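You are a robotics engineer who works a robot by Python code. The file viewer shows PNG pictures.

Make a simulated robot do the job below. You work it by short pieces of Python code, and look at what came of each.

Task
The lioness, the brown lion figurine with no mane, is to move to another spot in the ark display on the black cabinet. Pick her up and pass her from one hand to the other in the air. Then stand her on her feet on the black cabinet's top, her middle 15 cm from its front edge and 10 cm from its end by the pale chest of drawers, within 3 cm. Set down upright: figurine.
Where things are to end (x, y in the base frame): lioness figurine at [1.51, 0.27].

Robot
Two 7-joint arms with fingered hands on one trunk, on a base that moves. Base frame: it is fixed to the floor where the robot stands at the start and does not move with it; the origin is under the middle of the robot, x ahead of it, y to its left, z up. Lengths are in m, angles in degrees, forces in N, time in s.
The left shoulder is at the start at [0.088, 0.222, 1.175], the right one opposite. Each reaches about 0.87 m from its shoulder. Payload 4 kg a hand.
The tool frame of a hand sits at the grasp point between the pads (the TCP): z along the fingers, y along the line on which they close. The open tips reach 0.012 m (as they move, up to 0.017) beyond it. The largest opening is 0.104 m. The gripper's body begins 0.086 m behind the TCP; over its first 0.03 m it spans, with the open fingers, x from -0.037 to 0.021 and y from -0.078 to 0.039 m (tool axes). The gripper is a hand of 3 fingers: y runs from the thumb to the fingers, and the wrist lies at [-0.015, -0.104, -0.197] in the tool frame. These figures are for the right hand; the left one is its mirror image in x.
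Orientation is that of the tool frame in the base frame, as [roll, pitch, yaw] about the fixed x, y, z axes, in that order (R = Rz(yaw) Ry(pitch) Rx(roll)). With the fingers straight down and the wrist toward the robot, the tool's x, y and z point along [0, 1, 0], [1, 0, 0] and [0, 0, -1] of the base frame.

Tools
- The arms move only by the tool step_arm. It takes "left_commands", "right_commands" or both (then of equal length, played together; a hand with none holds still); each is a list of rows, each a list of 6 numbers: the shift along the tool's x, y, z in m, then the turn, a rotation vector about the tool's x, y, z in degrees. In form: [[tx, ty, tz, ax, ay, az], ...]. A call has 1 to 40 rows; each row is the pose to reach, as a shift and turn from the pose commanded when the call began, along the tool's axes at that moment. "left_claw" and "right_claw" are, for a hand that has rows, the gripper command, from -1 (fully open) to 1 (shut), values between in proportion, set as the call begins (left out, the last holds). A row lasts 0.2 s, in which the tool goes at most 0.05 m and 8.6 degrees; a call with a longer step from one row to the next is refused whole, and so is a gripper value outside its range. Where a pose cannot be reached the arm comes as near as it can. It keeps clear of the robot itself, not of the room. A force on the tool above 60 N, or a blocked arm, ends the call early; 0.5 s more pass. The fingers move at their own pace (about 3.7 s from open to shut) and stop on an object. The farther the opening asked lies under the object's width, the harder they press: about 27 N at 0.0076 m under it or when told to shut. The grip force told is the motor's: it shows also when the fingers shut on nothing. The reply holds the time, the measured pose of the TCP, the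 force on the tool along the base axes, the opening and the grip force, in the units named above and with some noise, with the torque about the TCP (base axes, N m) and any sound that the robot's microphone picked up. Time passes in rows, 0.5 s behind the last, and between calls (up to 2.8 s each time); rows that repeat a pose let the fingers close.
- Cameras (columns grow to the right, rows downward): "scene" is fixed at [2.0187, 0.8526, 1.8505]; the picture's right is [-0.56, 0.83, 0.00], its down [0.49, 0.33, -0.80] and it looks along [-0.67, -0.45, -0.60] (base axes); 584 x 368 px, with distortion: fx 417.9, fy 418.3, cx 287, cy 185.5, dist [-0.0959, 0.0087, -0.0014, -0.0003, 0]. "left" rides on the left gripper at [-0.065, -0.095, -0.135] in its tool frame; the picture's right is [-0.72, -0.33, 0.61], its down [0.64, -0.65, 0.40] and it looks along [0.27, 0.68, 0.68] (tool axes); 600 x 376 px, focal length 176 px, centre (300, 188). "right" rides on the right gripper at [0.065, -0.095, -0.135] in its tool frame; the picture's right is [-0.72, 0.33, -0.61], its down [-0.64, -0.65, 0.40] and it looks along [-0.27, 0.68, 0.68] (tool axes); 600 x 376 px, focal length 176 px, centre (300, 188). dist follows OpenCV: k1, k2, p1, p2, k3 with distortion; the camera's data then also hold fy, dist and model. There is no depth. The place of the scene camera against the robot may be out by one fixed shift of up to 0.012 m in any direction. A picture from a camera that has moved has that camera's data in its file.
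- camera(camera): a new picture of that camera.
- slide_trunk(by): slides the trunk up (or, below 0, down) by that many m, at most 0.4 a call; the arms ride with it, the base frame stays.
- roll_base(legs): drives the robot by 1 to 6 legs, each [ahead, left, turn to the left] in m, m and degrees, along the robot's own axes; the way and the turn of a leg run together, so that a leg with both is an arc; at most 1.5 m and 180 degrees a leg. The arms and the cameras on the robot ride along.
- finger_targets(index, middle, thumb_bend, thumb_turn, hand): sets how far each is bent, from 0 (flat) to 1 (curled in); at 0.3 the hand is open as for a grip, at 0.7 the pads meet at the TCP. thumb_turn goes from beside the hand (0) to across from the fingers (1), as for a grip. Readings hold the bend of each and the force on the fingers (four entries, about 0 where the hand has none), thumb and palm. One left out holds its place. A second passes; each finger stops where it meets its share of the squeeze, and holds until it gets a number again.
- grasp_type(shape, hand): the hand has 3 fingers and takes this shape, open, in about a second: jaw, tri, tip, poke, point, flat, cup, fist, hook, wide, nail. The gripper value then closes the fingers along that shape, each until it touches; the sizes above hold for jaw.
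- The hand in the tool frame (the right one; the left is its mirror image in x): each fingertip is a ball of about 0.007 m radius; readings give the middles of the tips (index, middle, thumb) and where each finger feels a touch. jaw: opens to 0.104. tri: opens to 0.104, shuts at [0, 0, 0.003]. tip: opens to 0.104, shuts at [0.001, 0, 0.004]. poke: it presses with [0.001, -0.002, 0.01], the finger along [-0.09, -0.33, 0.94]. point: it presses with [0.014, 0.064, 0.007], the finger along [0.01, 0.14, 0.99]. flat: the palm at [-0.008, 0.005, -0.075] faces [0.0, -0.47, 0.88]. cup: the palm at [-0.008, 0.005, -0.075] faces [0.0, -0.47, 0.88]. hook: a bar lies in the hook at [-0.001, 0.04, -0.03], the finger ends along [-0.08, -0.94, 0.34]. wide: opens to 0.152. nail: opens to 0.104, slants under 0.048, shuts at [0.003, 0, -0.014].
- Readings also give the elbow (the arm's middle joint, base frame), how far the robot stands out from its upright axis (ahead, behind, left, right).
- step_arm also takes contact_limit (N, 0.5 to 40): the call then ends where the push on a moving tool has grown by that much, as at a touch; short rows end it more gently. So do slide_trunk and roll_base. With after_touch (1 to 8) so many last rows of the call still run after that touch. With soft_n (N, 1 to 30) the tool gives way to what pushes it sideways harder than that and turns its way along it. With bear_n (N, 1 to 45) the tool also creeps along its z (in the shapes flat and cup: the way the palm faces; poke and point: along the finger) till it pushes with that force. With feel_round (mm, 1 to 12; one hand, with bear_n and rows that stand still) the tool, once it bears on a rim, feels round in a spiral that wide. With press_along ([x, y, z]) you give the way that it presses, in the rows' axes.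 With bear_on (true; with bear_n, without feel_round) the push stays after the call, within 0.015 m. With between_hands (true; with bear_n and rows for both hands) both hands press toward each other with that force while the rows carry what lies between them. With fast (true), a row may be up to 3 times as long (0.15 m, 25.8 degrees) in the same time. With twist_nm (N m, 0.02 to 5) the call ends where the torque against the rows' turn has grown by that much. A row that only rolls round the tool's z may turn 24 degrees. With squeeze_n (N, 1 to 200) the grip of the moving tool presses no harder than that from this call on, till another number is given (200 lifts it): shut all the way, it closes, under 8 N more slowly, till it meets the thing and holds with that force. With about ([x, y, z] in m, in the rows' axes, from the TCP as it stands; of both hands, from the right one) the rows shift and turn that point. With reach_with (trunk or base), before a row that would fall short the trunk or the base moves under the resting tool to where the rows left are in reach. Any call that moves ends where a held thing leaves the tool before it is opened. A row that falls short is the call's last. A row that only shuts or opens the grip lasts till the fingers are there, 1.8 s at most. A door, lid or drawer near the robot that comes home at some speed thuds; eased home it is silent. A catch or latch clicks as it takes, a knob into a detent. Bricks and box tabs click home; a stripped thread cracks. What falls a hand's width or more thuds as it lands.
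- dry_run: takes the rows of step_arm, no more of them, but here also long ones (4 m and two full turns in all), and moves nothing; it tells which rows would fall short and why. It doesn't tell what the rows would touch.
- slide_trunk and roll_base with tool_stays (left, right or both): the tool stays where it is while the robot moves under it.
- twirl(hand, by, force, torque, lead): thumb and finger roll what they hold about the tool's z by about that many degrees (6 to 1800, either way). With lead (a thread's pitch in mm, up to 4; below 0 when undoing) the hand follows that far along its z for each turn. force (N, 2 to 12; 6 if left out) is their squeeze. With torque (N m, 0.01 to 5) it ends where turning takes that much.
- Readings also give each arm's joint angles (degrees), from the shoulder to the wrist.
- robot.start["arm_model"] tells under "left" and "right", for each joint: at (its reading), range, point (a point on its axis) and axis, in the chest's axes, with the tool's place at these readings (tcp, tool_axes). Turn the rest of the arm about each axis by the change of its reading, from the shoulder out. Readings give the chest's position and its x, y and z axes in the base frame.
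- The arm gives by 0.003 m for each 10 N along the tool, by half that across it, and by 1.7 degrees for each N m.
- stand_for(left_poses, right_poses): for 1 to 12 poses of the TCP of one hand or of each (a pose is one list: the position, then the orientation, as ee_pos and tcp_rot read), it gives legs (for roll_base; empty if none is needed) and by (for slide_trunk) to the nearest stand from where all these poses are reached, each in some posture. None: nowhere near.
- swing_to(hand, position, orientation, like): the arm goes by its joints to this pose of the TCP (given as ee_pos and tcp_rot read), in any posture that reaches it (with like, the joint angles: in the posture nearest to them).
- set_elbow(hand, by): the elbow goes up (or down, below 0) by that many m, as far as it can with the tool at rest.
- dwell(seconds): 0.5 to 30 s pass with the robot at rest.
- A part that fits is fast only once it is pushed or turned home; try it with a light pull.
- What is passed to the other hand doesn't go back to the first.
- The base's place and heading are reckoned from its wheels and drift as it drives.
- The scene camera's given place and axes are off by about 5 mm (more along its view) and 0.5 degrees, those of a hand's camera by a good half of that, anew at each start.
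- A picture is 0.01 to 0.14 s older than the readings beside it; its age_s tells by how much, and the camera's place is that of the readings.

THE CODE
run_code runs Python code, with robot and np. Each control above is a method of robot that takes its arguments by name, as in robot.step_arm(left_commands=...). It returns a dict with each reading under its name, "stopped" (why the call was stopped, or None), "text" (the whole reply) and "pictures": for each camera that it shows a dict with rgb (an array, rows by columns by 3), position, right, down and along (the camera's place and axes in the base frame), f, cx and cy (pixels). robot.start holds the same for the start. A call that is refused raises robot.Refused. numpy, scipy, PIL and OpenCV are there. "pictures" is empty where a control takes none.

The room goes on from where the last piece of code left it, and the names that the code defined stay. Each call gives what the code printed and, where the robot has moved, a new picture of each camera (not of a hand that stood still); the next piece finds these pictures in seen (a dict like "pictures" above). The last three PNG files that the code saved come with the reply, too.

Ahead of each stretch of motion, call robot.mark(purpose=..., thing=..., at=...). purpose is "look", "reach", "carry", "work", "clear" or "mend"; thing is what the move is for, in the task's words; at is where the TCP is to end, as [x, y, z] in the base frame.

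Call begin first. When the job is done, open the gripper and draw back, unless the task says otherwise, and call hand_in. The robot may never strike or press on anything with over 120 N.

Request:
begin()

```text
The code runs in /workdir/runs/start0.
time: 0.0
left_ee_pos: [0.5037, 0.284, 1.2077]
left_tcp_rot: [-179.9, 0.1, 90.1]
left_contact_force: [-0.3, 0.5, 0.4]
left_moment: [0.01, 0.0, 0.01]
left_opening: 0.1034
left_finger_force: 0.0
left_shape: jaw
left_bend: [0.3, 0.3, 0.3, 0.97]
left_finger forces: [0.1, 0.0, 0.0, 0.0, 0.0, 0.1]
left_fingertips: [[-0.0055, 0.0579, 0.0029], [0.0107, 0.0585, 0.004], [-0.0001, -0.0585, 0.0019]]
left_joint angles: [58.4, 67.0, -5.0, 115.4, 73.5, -114.1, 42.9]
left_elbow: [0.2837, 0.4787, 1.1676]
right_ee_pos: [0.5037, -0.0796, 1.2313]
right_tcp_rot: [-179.9, 0.1, 90.0]
right_contact_force: [0.0, 0.0, 0.0]
right_moment: [0.0, 0.02, 0.02]
right_opening: 0.1034
right_finger_force: 0.0
right_shape: jaw
right_bend: [0.3, 0.3, 0.3, 0.97]
right_finger forces: [0.0, 0.0, 0.0, 0.0, 0.1, 0.0]
right_fingertips: [[0.0059, 0.0579, 0.0035], [-0.0111, 0.059, 0.0042], [-0.0004, -0.0589, 0.0026]]
right_joint angles: [96.8, 56.7, -47.1, 111.7, -99.2, 105.6, -107.8]
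right_elbow: [0.3457, -0.3806, 1.2925]
trunk travel left (down, up): [-0.58, 0.36]
robot x, y, heading: [-0.0024, -0.0007, -0.4]
stands out: [0.58, 0.304, 0.561, 0.452]
chest position: [0.0033, 0.0005, 1.165]
chest axes: [[1.0, 0.0, -0.0026], [0.0, 1.0, -0.0008], [0.0026, 0.0008, 1.0]]
at 0 s; pictures: scene, right, left
```

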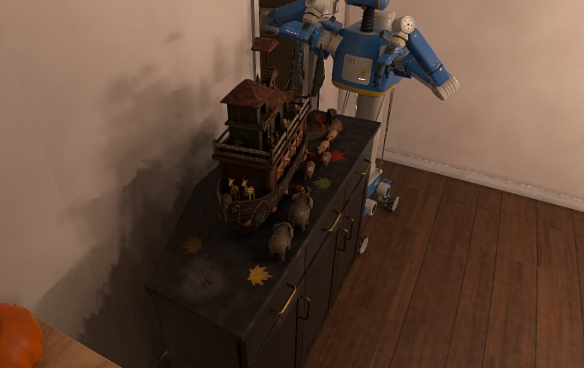

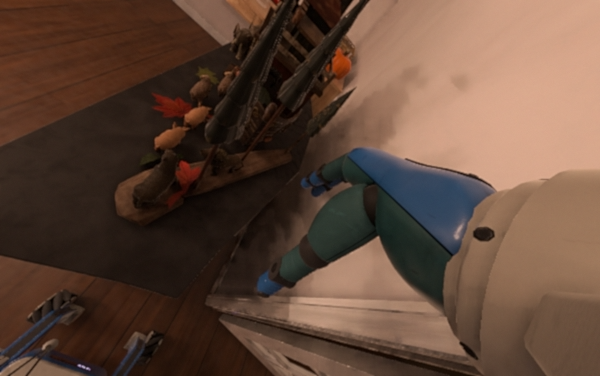

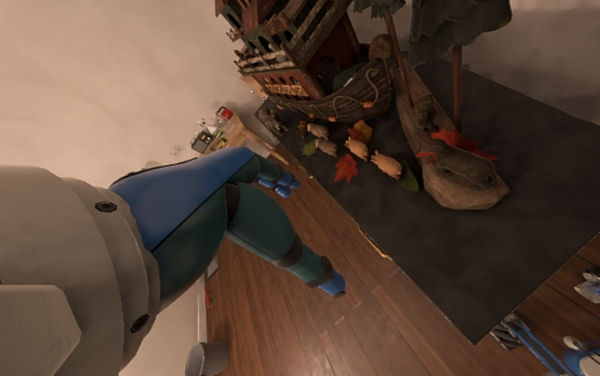

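```python
from PIL import Image
import cv2, json
S=robot.start
print(S.keys())
for k,p in S['pictures'].items():
    print(k,{a:(b if a!='rgb' else b.shape) for a,b in p.items()})
def up(p,name,box=None,s=3,g=0.6):
    im=p['rgb'] if isinstance(p,dict) else p
    im=np.asarray(im).astype(np.uint8)
    if box: im=im[box[1]:box[3],box[0]:box[2]]
    im=(255*(im/255.)**g).astype(np.uint8)
    im=cv2.resize(im,None,fx=s,fy=s,interpolation=cv2.INTER_CUBIC)
    Image.fromarray(im).save(name)
P0=S['pictures']
up(P0['scene'],'a.png',(130,0,470,368),4)
up(P0['left'],'b.png',(230,0,600,260),4)
up(P0['right'],'c.png',(60,0,380,260),4)
print(S['arm_model'])
```

```text
dict_keys(['stopped', 'text', 'time', 'left_ee_pos', 'left_tcp_rot', 'left_contact_force', 'left_moment', 'left_opening', 'left_finger_force', 'left_shape', 'left_bend', 'left_finger forces', 'left_fingertips', 'left_joint angles', 'left_elbow', 'right_ee_pos', 'right_tcp_rot', 'right_contact_force', 'right_moment', 'right_opening', 'right_finger_force', 'right_shape', 'right_bend', 'right_finger forces', 'right_fingertips', 'right_joint angles', 'right_elbow', 'trunk travel left (down, up)', 'robot x, y, heading', 'stands out', 'chest position', 'chest axes', 'pictures', 'arm_model'])
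scene {'position': array([2.0187, 0.8526, 1.8505]), 'right': array([-0.5588,  0.8293,  0.    ]), 'down': array([ 0.4948,  0.3334, -0.8025]), 'along': array([-0.6655, -0.4484, -0.5967]), 'f': 417.9, 'cx': 287.0, 'cy': 185.5, 'fy': 418.3, 'dist': array([-0.0959,  0.0087, -0.0014, -0.0003,  0.    ]), 'model': 'radial', 'age_s': 0.066, 'rgb': (368, 584, 3)}
right {'position': array([ 0.4071, -0.0147,  1.3659]), 'right': array([ 0.3259, -0.7191,  0.6137]), 'down': array([-0.6533, -0.6406, -0.4036]), 'along': array([ 0.6834, -0.2693, -0.6785]), 'f': 176.3, 'cx': 300.0, 'cy': 188.0, 'age_s': 0.047, 'rgb': (376, 600, 3)}
left {'position': array([0.4073, 0.2201, 1.342 ]), 'right': array([-0.3258, -0.7201, -0.6127]), 'down': array([-0.6547,  0.6393, -0.4032]), 'along': array([ 0.682 ,  0.2697, -0.6797]), 'f': 176.3, 'cx': 300.0, 'cy': 188.0, 'age_s': 0.043, 'rgb': (376, 600, 3)}
{'left': {'at': [58.36, 66.95, -4.98, 115.36, 73.48, -114.14, 42.93], 'range': [[-66.0, 170.0], [-23.0, 147.0], [-147.0, 147.0], [2.0, 144.0], [-164.0, 164.0], [-115.0, 115.0], [-172.0, 172.0]], 'point': [[0.067, 0.1541, 0.0012], [0.0846, 0.2212, 0.0106], [0.1374, 0.3008, 0.0014], [0.278, 0.4778, 0.0027], [0.3296, 0.4329, 0.0846], [0.3918, 0.2977, 0.2434], [0.425, 0.2977, 0.1995]], 'axis': [[0.0008, -0.9551, -0.2962], [0.5225, -0.2522, 0.8145], [-0.5502, -0.8295, 0.0961], [0.6035, -0.4745, -0.6408], [-0.2859, 0.6214, -0.7295], [-0.5421, -0.7326, -0.4116], [-0.6042, -0.0007, 0.7969]], 'slides': [False, False, False, False, False, False, False], 'tcp': [0.4968, 0.2827, 0.0464], 'tool_axes': [[-0.001, 1.0, 0.0002], [1.0, 0.001, 0.0029], [0.0029, 0.0002, -1.0]]}, 'right': {'at': [96.79, 56.69, -47.07, 111.69, -99.18, 105.64, -107.79], 'range': [[-66.0, 170.0], [-23.0, 147.0], [-147.0, 147.0], [2.0, 144.0], [-164.0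, 164.0], [-115.0, 115.0], [-172.0, 172.0]], 'point': [[0.067, -0.1559, 0.0009], [0.0875, -0.2191, 0.023], [0.161, -0.2748, 0.0496], [0.3439, -0.3823, 0.1276], [0.3767, -0.2962, 0.1815], [0.3921, -0.0968, 0.267], [0.4253, -0.0967, 0.2232]], 'axis': [[-0.0008, -0.9556, 0.2948], [0.1207, -0.2927, -0.9486], [0.7655, -0.5809, 0.2767], [-0.5188, -0.303, 0.7994], [0.0707, 0.9167, 0.3933], [-0.7582, 0.3055, -0.576], [0.6051, 0.0008, -0.7962]], 'slides': [False, False, False, False, False, False, False], 'tcp': [0.4973, -0.0815, 0.0702], 'tool_axes': [[-0.0004, 1.0, 0.0007], [1.0, 0.0004, 0.0041], [0.0041, 0.0007, -1.0]]}}
at 0 s; pictures: a.png, b.png, c.png
```

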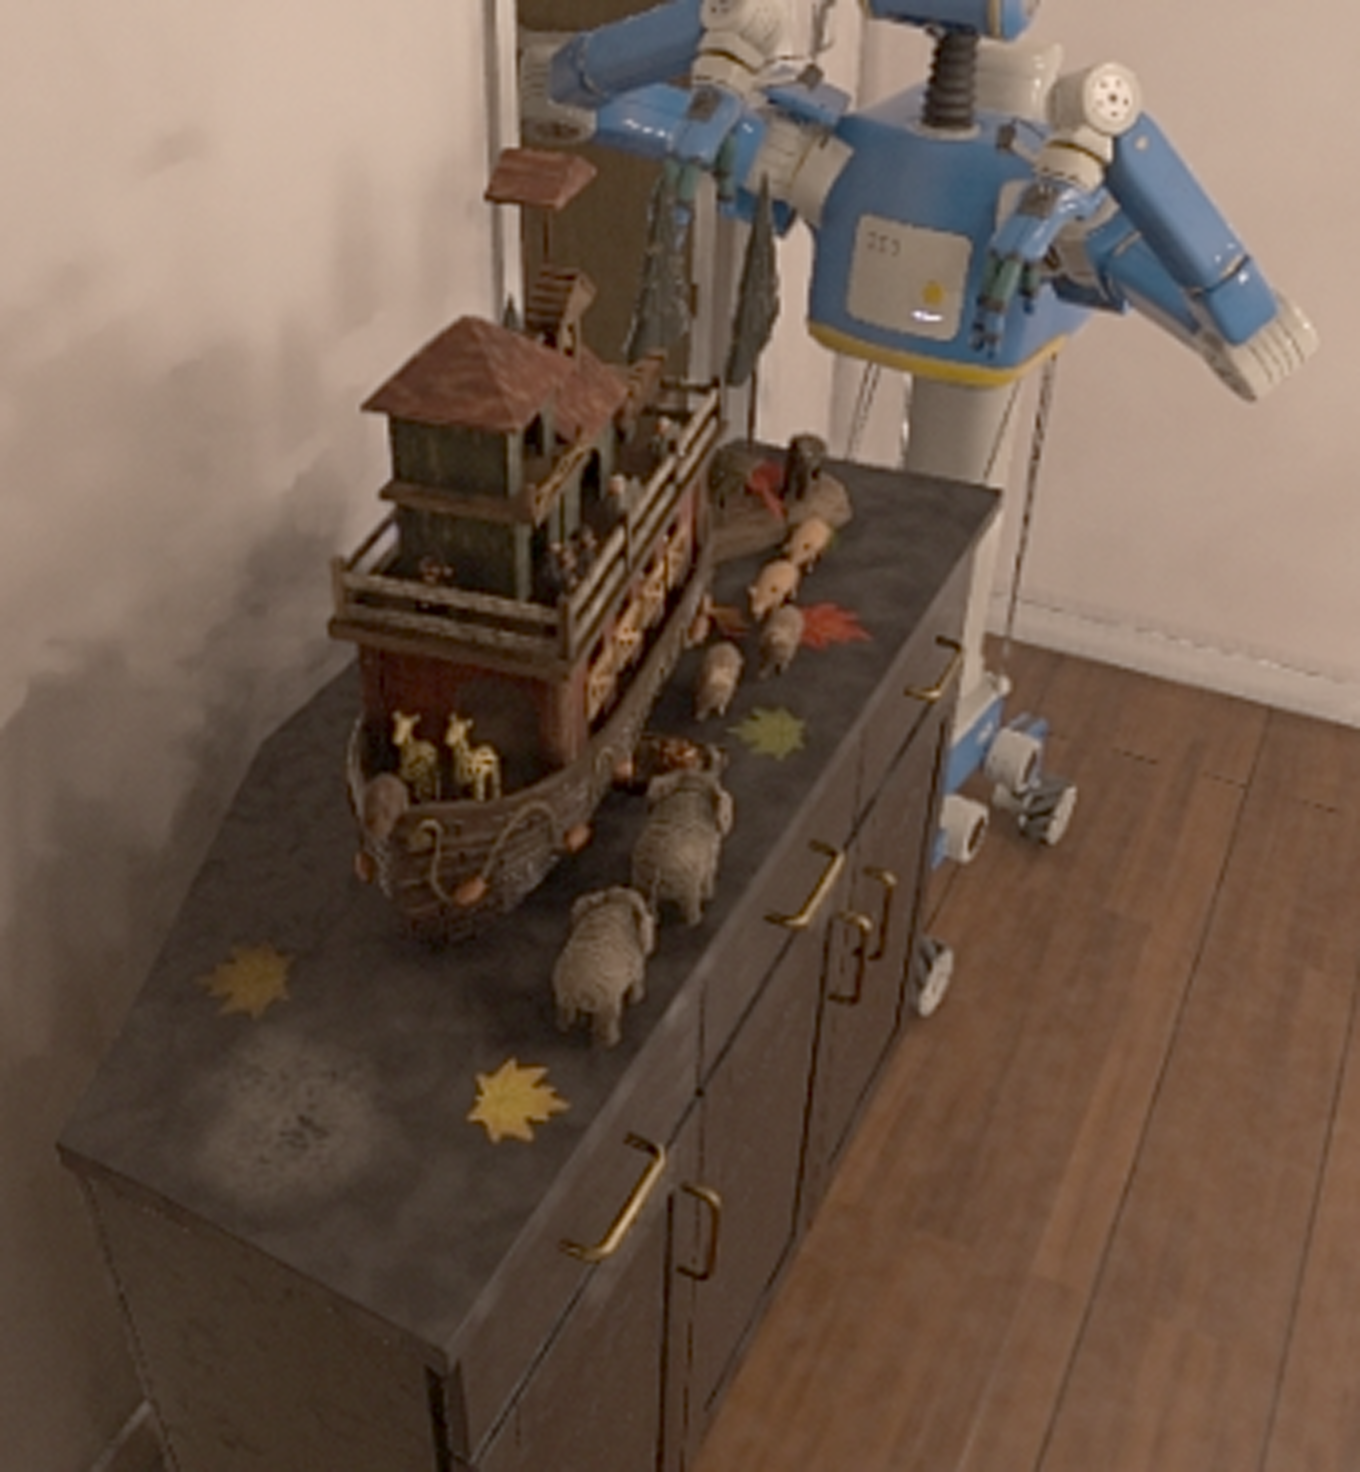

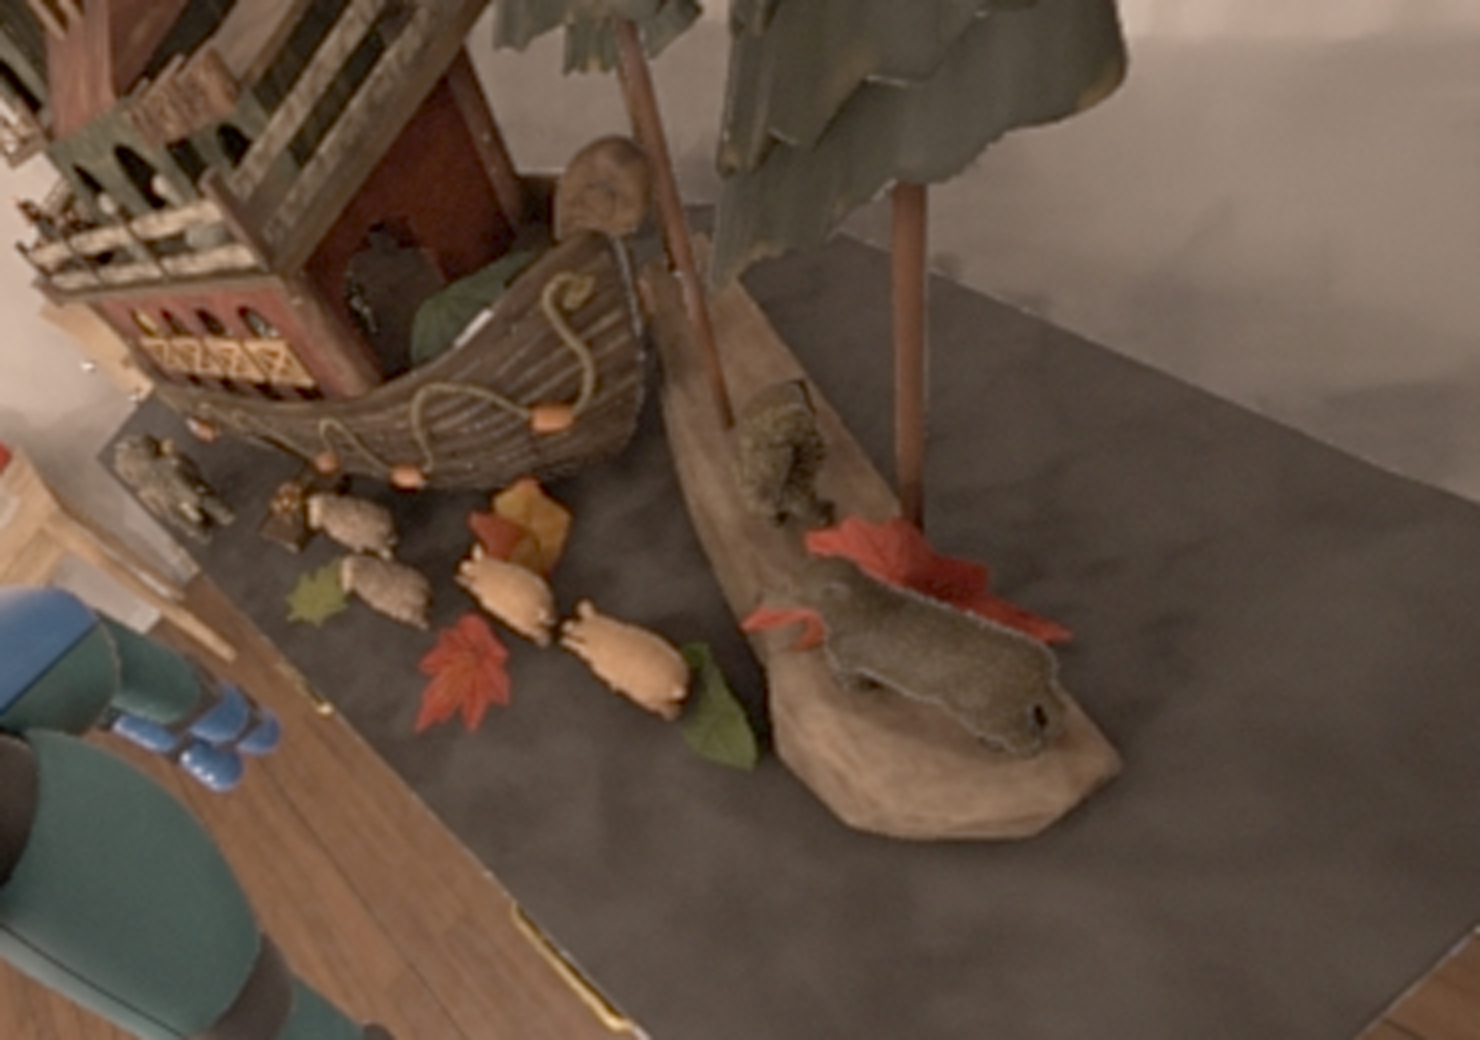

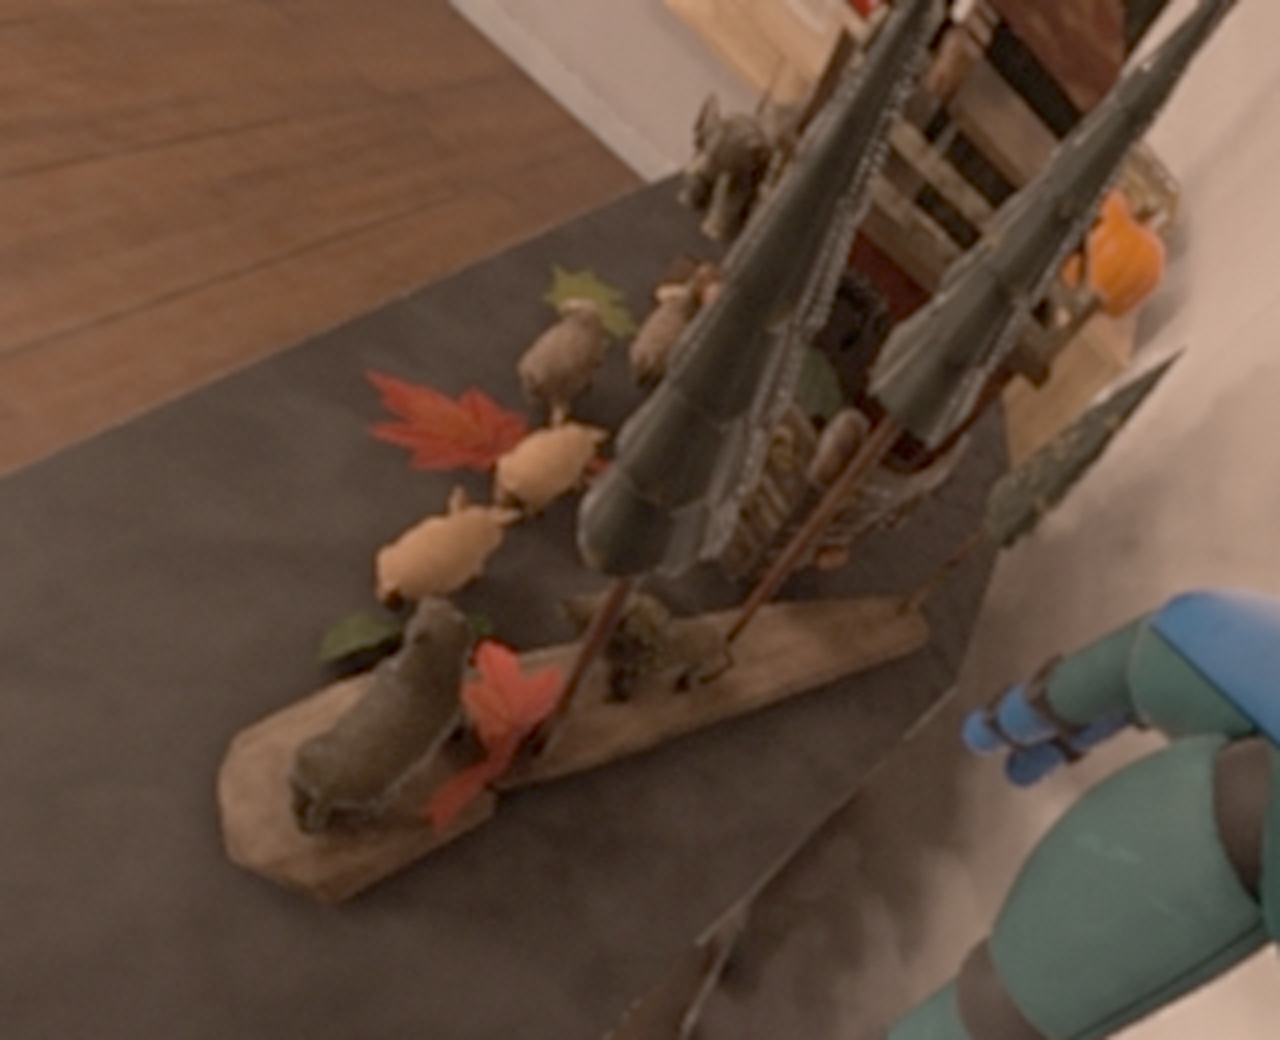

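```python
def ray(p,uv):
    u,v=uv
    if 'dist' in p:
        K=np.array([[p['f'],0,p['cx']],[0,p.get('fy',p['f']),p['cy']],[0,0,1]])
        x,y=cv2.undistortPoints(np.array([[[u,v]]],float),K,np.array(p['dist'])).ravel()
    else:
        x=(u-p['cx'])/p['f']; y=(v-p['cy'])/p['f']
    d=x*np.array(p['right'])+y*np.array(p['down'])+np.array(p['along'])
    return np.array(p['position']),d/np.linalg.norm(d)
def proj(p,X):
    X=np.atleast_2d(X)-np.array(p['position'])
    z=X@p['along']; x=X@p['right']/z; y=X@p['down']/z
    if 'dist' in p:
        k1,k2,p1,p2,k3=p['dist']; r=x*x+y*y; g=1+k1*r+k2*r*r+k3*r**3
        x,y=x*g+2*p1*x*y+p2*(r+2*x*x), y*g+p1*(r+2*y*y)+2*p2*x*y
    return np.c_[p['f']*x+p['cx'],p.get('fy',p['f'])*y+p['cy']]
def tri(*obs):
    A=np.zeros((3,3));b=np.zeros(3)
    for p,uv in obs:
        o,d=ray(p,uv);M=np.eye(3)-np.outer(d,d);A+=M;b+=M@o
    X=np.linalg.solve(A,b)
    return X.round(4),[ (proj(p,X)[0]-uv).round(1) for p,uv in obs]
def onz(p,uv,z):
    o,d=ray(p,uv);return (o+d*(z-o[2])/d[2]).round(4)
sc,L0,R0=P0['scene'],P0['left'],P0['right']
a=lambda x,y:(sc,np.array([130+(x+.5)/4-.5,(y+.5)/4-.5]))
b=lambda x,y:(L0,np.array([230+(x+.5)/4-.5,(y+.5)/4-.5]))
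c=lambda x,y:(R0,np.array([60+(x+.5)/4-.5,(y+.5)/4-.5]))
print('green leaf',tri(a(770,732),b(318,595),c(590,300)))
print('red leaf tip',tri(a(872,636),b(418,730),c(368,372)))
print('pig1',tri(a(808,540),b(632,660),c(435,555)))
print('pig2',tri(a(775,585),b(510,595),c(545,465)))
print('lioness rump',tri(b(1025,700),c(320,775)))
print('lioness head',tri(b(820,585),c(440,630)))
print('lioness rump',tri(b(1025,700),c(320,775),a(806,450)))
print('tree1 base',tri(b(912,525),c(540,745)))
print('tree2 base',tri(b(730,425),c(730,640)))
print('slab corner',tri(b(1122,765),c(335,903)))
print('slab corner2',tri(b(1035,835),c(228,857)))
print('cab corner near front',tri(a(1002,490),(L0,(474,344))))
print('cab corner near back',tri((R0,(180,297)),(L0,(600,100))))
up(L0,'b.png',(390,90,530,230),8)
up(R0,'c.png',(100,120,240,240),8)
up(sc,'a.png',(295,90,365,170),12)
```

```text
green leaf (array([0.9266, 0.2751, 0.9493]), [array([0.9, 0.2]), array([-0.3, -1. ]), array([0., 1.])])
red leaf tip (array([0.7305, 0.2751, 0.949 ]), [array([ 0.1, -0. ]), array([-0.5, -0.4]), array([-0.2,  0.7])])
pig1 (array([0.6441, 0.1533, 0.9784]), [array([ 0.3, -0.1]), array([-0.2,  0.3]), array([0.9, 0.4])])
pig2 (array([0.7427, 0.1699, 0.9778]), [array([0.2, 0.1]), array([ 0. , -0.3]), array([0. , 0.1])])
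lioness rump (array([0.5062, 0.0862, 1.0202]), [array([-1.6, -1.2]), array([-1.4,  1.1])])
lioness head (array([0.5741, 0.0981, 1.0459]), [array([-0.3, -0.3]), array([-0.3,  0.3])])
lioness rump (array([0.5115, 0.0822, 1.0083]), [array([-3.4, -1.4]), array([4.1, 3.2]), array([ 1.6, -0.2])])
tree1 base (array([0.5841, 0.0441, 1.0083]), [array([3.2, 2. ]), array([ 1.9, -2.4])])
tree2 base (array([0.7313, 0.0186, 0.9769]), [array([-0.2, -0.2]), array([-0.2,  0.2])])
slab corner (array([0.4871, 0.0597, 0.9491]), [array([-0.8, -0.6]), array([-0.6,  0.6])])
slab corner2 (array([0.4807, 0.1004, 0.9539]), [array([-0.5, -0.4]), array([-0.5,  0.4])])
cab corner near front (array([0.3535, 0.2507, 0.9387]), [array([0., 0.]), array([ 0.1, -0. ])])
cab corner near back (array([ 0.4586, -0.0431,  1.0444]), [array([ 11.8, -31.8]), array([76.6,  1.2])])
at 0 s; pictures: b.png, c.png, a.png
```

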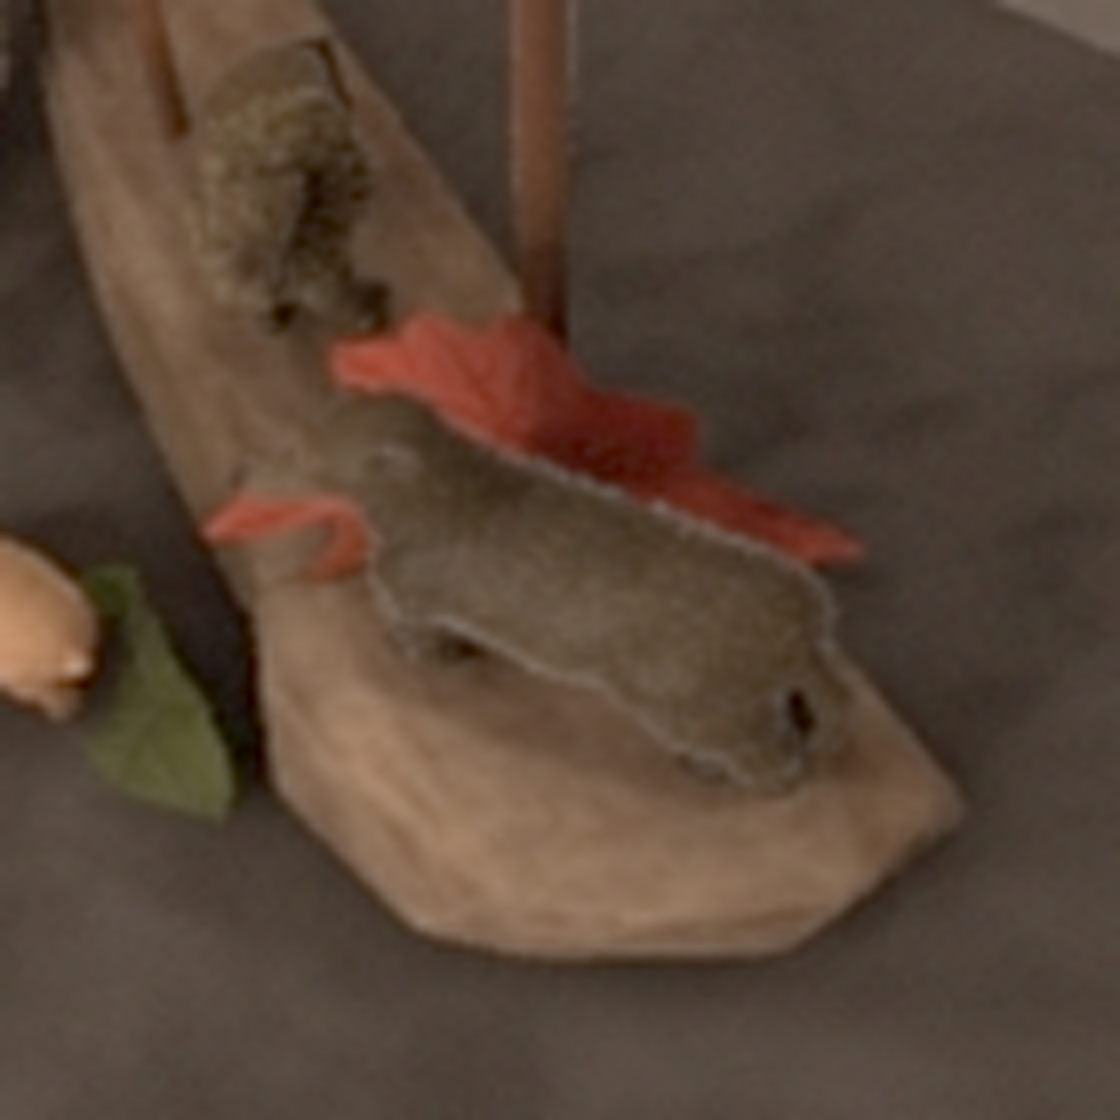

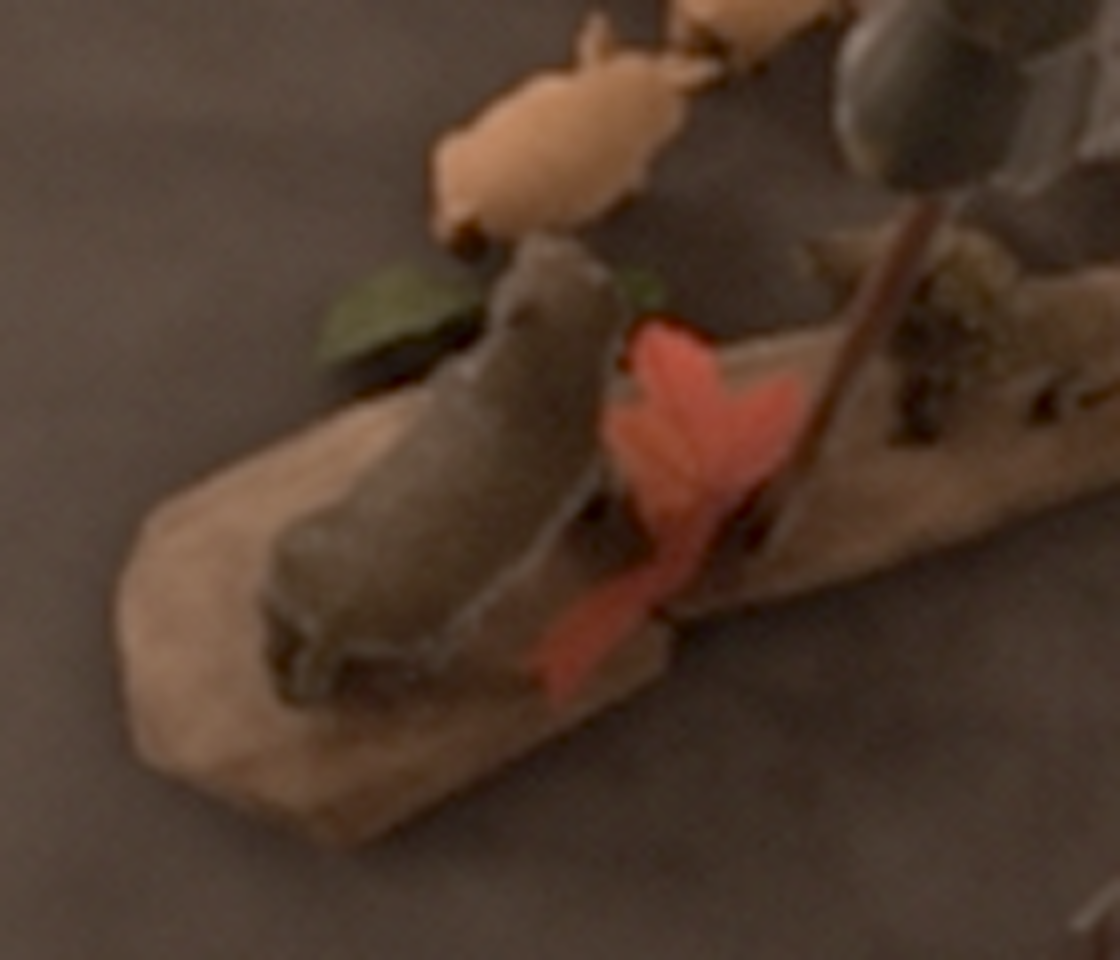

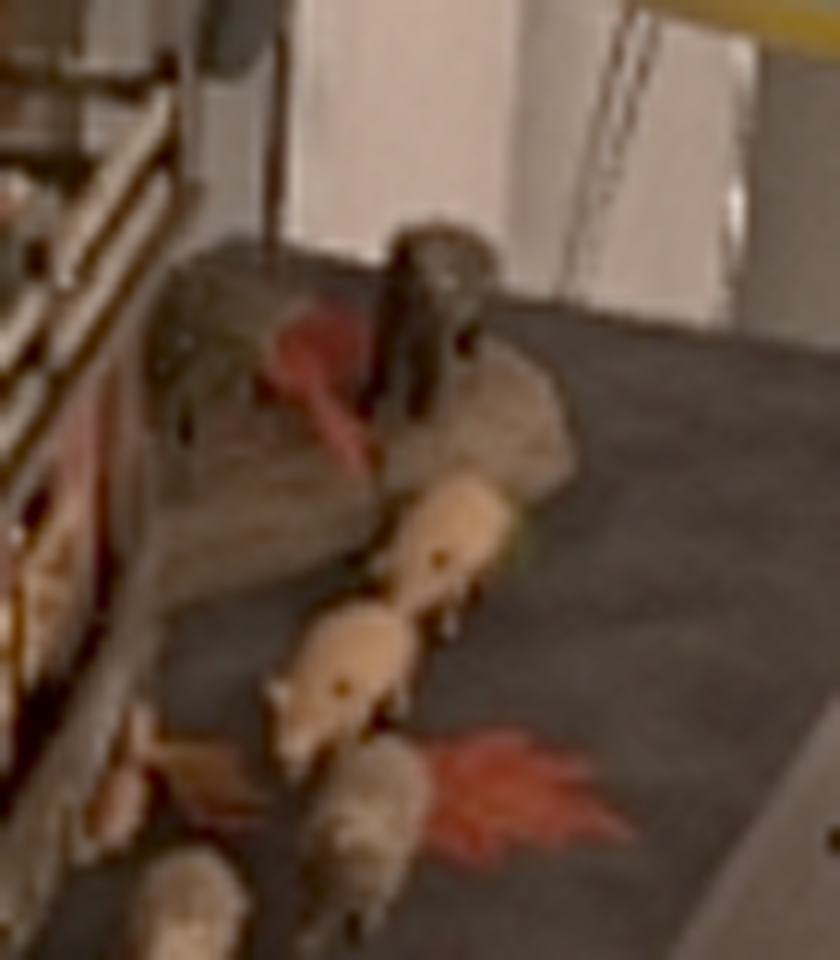

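```python
def avg(cam,n=6):
    ps=[robot.camera(camera=cam)['pictures'][cam] for _ in range(n)]
    p=dict(ps[-1]); p['rgb']=np.mean([q['rgb'].astype(float) for q in ps],0).round().astype(np.uint8)
    for k in ['position','right','down','along']: p[k]=np.mean([q[k] for q in ps],0)
    return p
sc,L0,R0=avg('scene',4),avg('left',4),avg('right',4)
def ortho(p,z,xr,yr,res,name,g=0.6,grid=0.1):
    # image: x up, y left
    xs=np.arange(xr[1],xr[0],-res); ys=np.arange(yr[1],yr[0],-res)
    X,Y=np.meshgrid(xs,ys,indexing='ij')
    Pw=np.c_[X.ravel(),Y.ravel(),np.full(X.size,z)]
    uv=proj(p,Pw); 
    d=Pw-p['position']; bad=(d@p['along'])/np.linalg.norm(d,axis=1)<(0.7 if 'dist' in p else 0.1); uv[bad]=-10
    uv=uv.reshape(X.shape+(2,)).astype(np.float32)
    im=cv2.remap(p['rgb'],uv[...,0],uv[...,1],cv2.INTER_CUBIC)
    im=np.ascontiguousarray((255*(im/255.)**g).astype(np.uint8))
    for x in np.arange(np.ceil(xr[0]/grid)*grid,xr[1],grid):
        r=int((xr[1]-x)/res); im[min(r,len(xs)-1),::3]=(0,255,255); cv2.putText(im,'%.2f'%x,(2,r-2),0,0.45,(255,255,0))
    for y in np.arange(np.ceil(yr[0]/grid)*grid,yr[1],grid):
        cc=int((yr[1]-y)/res); im[::3,min(cc,len(ys)-1)]=(0,255,255); cv2.putText(im,'%.2f'%y,(cc+2,12),0,0.45,(255,255,0))
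    Image.fromarray(im).save(name)
ortho(sc,0.945,(0.2,2.0),(-0.4,0.7),0.0014,'a.png')
ortho(L0,0.945,(0.25,1.1),(-0.3,0.45),0.0008,'b.png')
ortho(R0,0.945,(0.25,1.1),(-0.3,0.45),0.0008,'c.png')
for z in (0.94,0.945,0.95):
    print(z,[onz(*a(*q),z) for q in [(1002,490),(443,1355),(58,1145)]])
print(L0['position'],R0['position'])
```

```text
0.94 [array([0.356 , 0.2516, 0.94  ]), array([1.5928, 0.4267, 0.94  ]), array([1.6167, 0.1   , 0.94  ])]
0.945 [array([0.3651, 0.2549, 0.945 ]), array([1.5952, 0.429 , 0.945 ]), array([1.6189, 0.1041, 0.945 ])]
0.95 [array([0.3742, 0.2582, 0.95  ]), array([1.5975, 0.4314, 0.95  ]), array([1.6211, 0.1082, 0.95  ])]
[0.4073 0.2201 1.342 ] [ 0.4071 -0.0147  1.3659]
at 0 s; pictures: a.png, b.png, c.png
```

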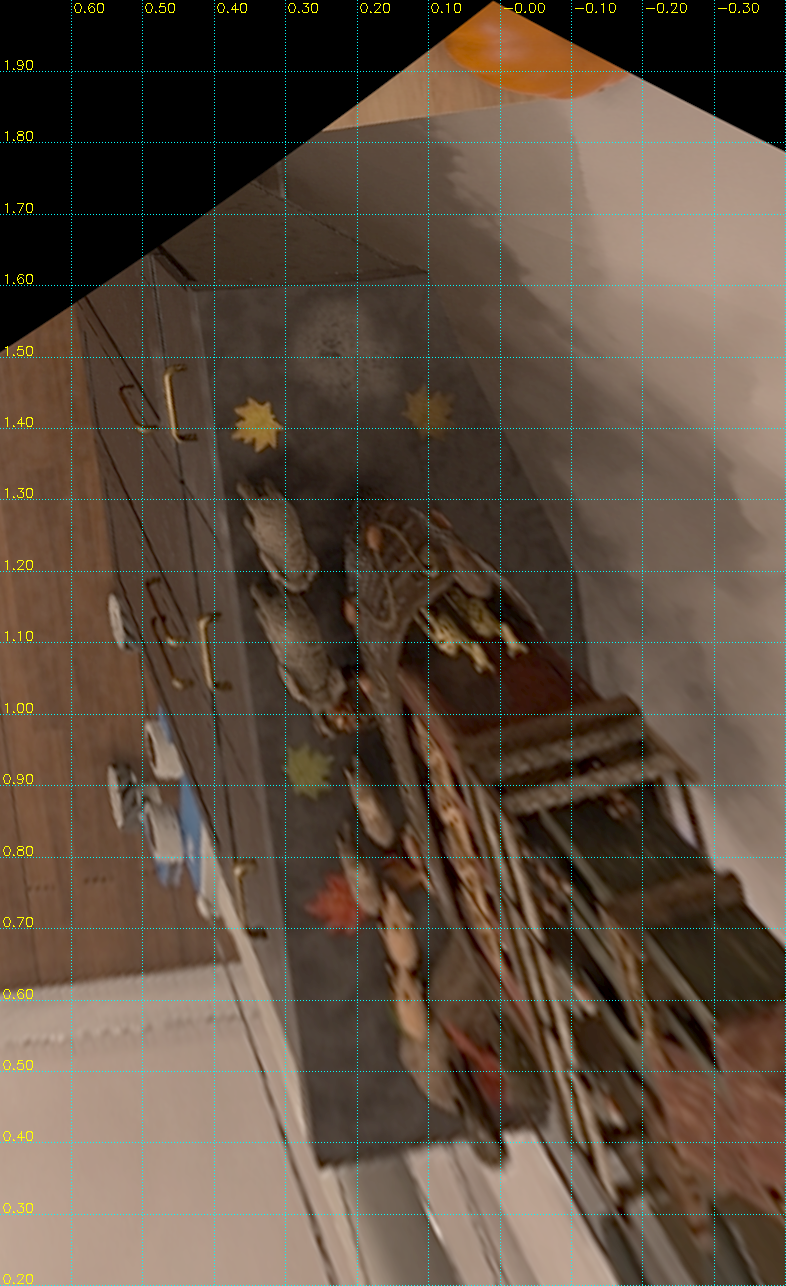

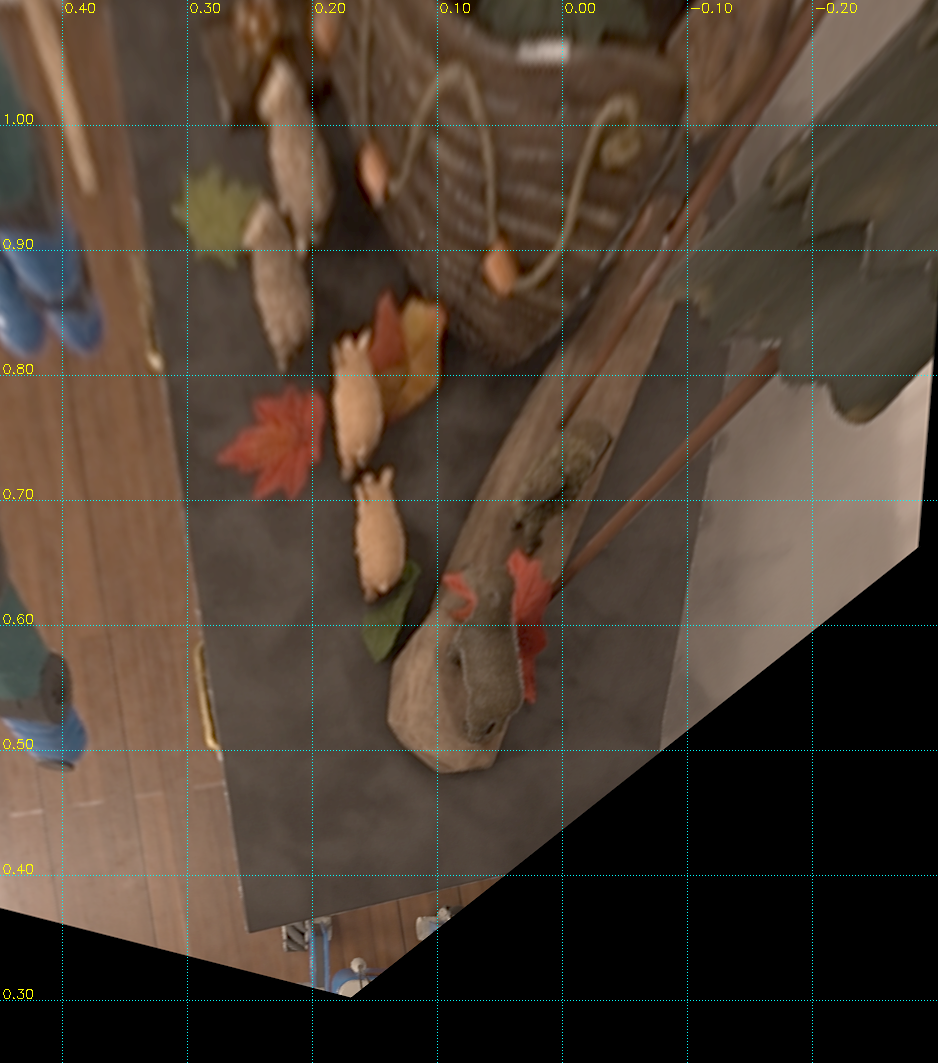

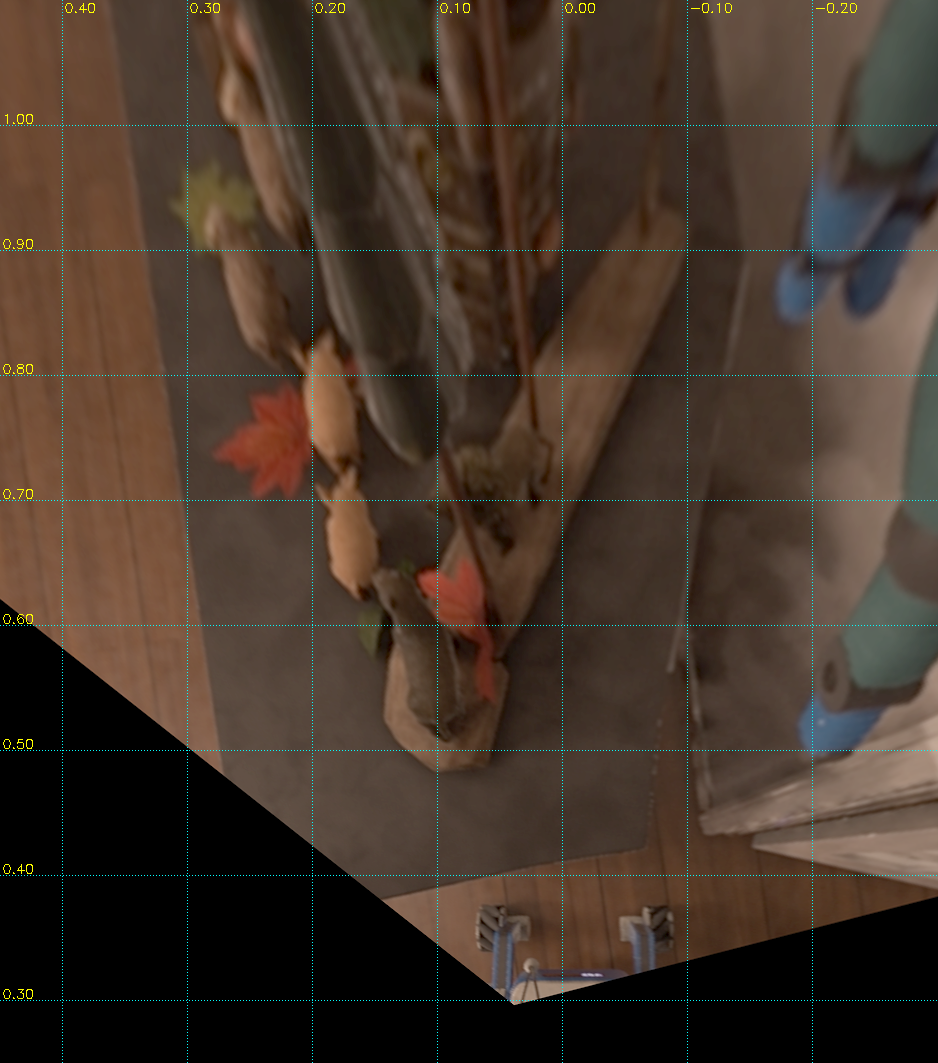

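```python
def upg(p,name,box,s,g=0.6,step=10,pts=None,lines=None,gain=1.0):
    im=p['rgb'][box[1]:box[3],box[0]:box[2]]
    im=(255*np.clip(gain*im/255.,0,1)**g).astype(np.uint8)
    im=np.ascontiguousarray(cv2.resize(im,None,fx=s,fy=s,interpolation=cv2.INTER_CUBIC))
    T=lambda uv:(int(round((uv[0]-box[0]+.5)*s-.5)),int(round((uv[1]-box[1]+.5)*s-.5)))
    for u in range(-(-box[0]//step)*step,box[2],step):
        cv2.putText(im,str(u),(T((u,0))[0]-12,12),0,0.4,(255,255,0))
        for v in range(-(-box[1]//step)*step,box[3],step):
            cv2.circle(im,T((u,v)),1,(0,255,255),-1)
    for v in range(-(-box[1]//step)*step,box[3],step):
        cv2.putText(im,str(v),(0,T((0,v))[1]+4),0,0.4,(255,255,0))
    if pts is not None:
        for i,q in enumerate(proj(p,np.array(pts))):
            cv2.circle(im,T(q),4,(255,0,255),1); cv2.putText(im,str(i),(T(q)[0]+4,T(q)[1]-4),0,0.4,(255,255,255))
    if lines is not None:
        for l in lines:
            q=proj(p,np.array(l)); cv2.polylines(im,[np.array([T(x) for x in q])],False,(0,255,0),1)
    Image.fromarray(im).save(name)
upg(sc,'a.png',(240,20,360,150),8)
upg(L0,'b.png',(340,0,540,220),5)
upg(R0,'c.png',(100,0,380,240),4,step=20)
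print('wall foot',[onz(R0,q,0) for q in [(207,300),(222,268),(220,316),(270,376)]])
print('far wall',[onz(sc,q,0) for q in [(385,160),(583,210),(167,355)]])
print('wheels',[onz(R0,q,0.05) for q in [(60,305),(150,345)]],[onz(sc,q,0.05) for q in [(363,245),(393,203)]])
print('left view floor',[onz(L0,q,0) for q in [(205,340),(207,290),(215,370),(280,160)]])
print('right view floor',[onz(R0,q,0) for q in [(172,0),(220,45)]])
```

```text
wall foot [array([ 0.5118, -0.3369,  0.    ]), array([ 0.6997, -0.3062,  0.    ]), array([ 0.474 , -0.4606,  0.    ]), array([ 0.3297, -0.9491, -0.    ])]
far wall [array([-0.7781, -0.0707,  0.    ]), array([-0.9906,  1.4021,  0.    ]), array([ 1.4321, -0.2488,  0.    ])]
wheels [array([0.264 , 0.1954, 0.05  ]), array([ 0.2589, -0.207 ,  0.05  ])] [array([0.2553, 0.2226, 0.05  ]), array([-0.2293,  0.2171,  0.05  ])]
left view floor [array([0.9715, 2.5472, 0.    ]), array([1.4883, 2.5398, 0.    ]), array([0.6809, 2.3606, 0.    ]), array([2.4294, 0.834 , 0.    ])]
right view floor [array([2.6586, 1.8281, 0.    ]), array([2.7184, 1.2362, 0.    ])]
at 0 s; pictures: a.png, b.png, c.png
```

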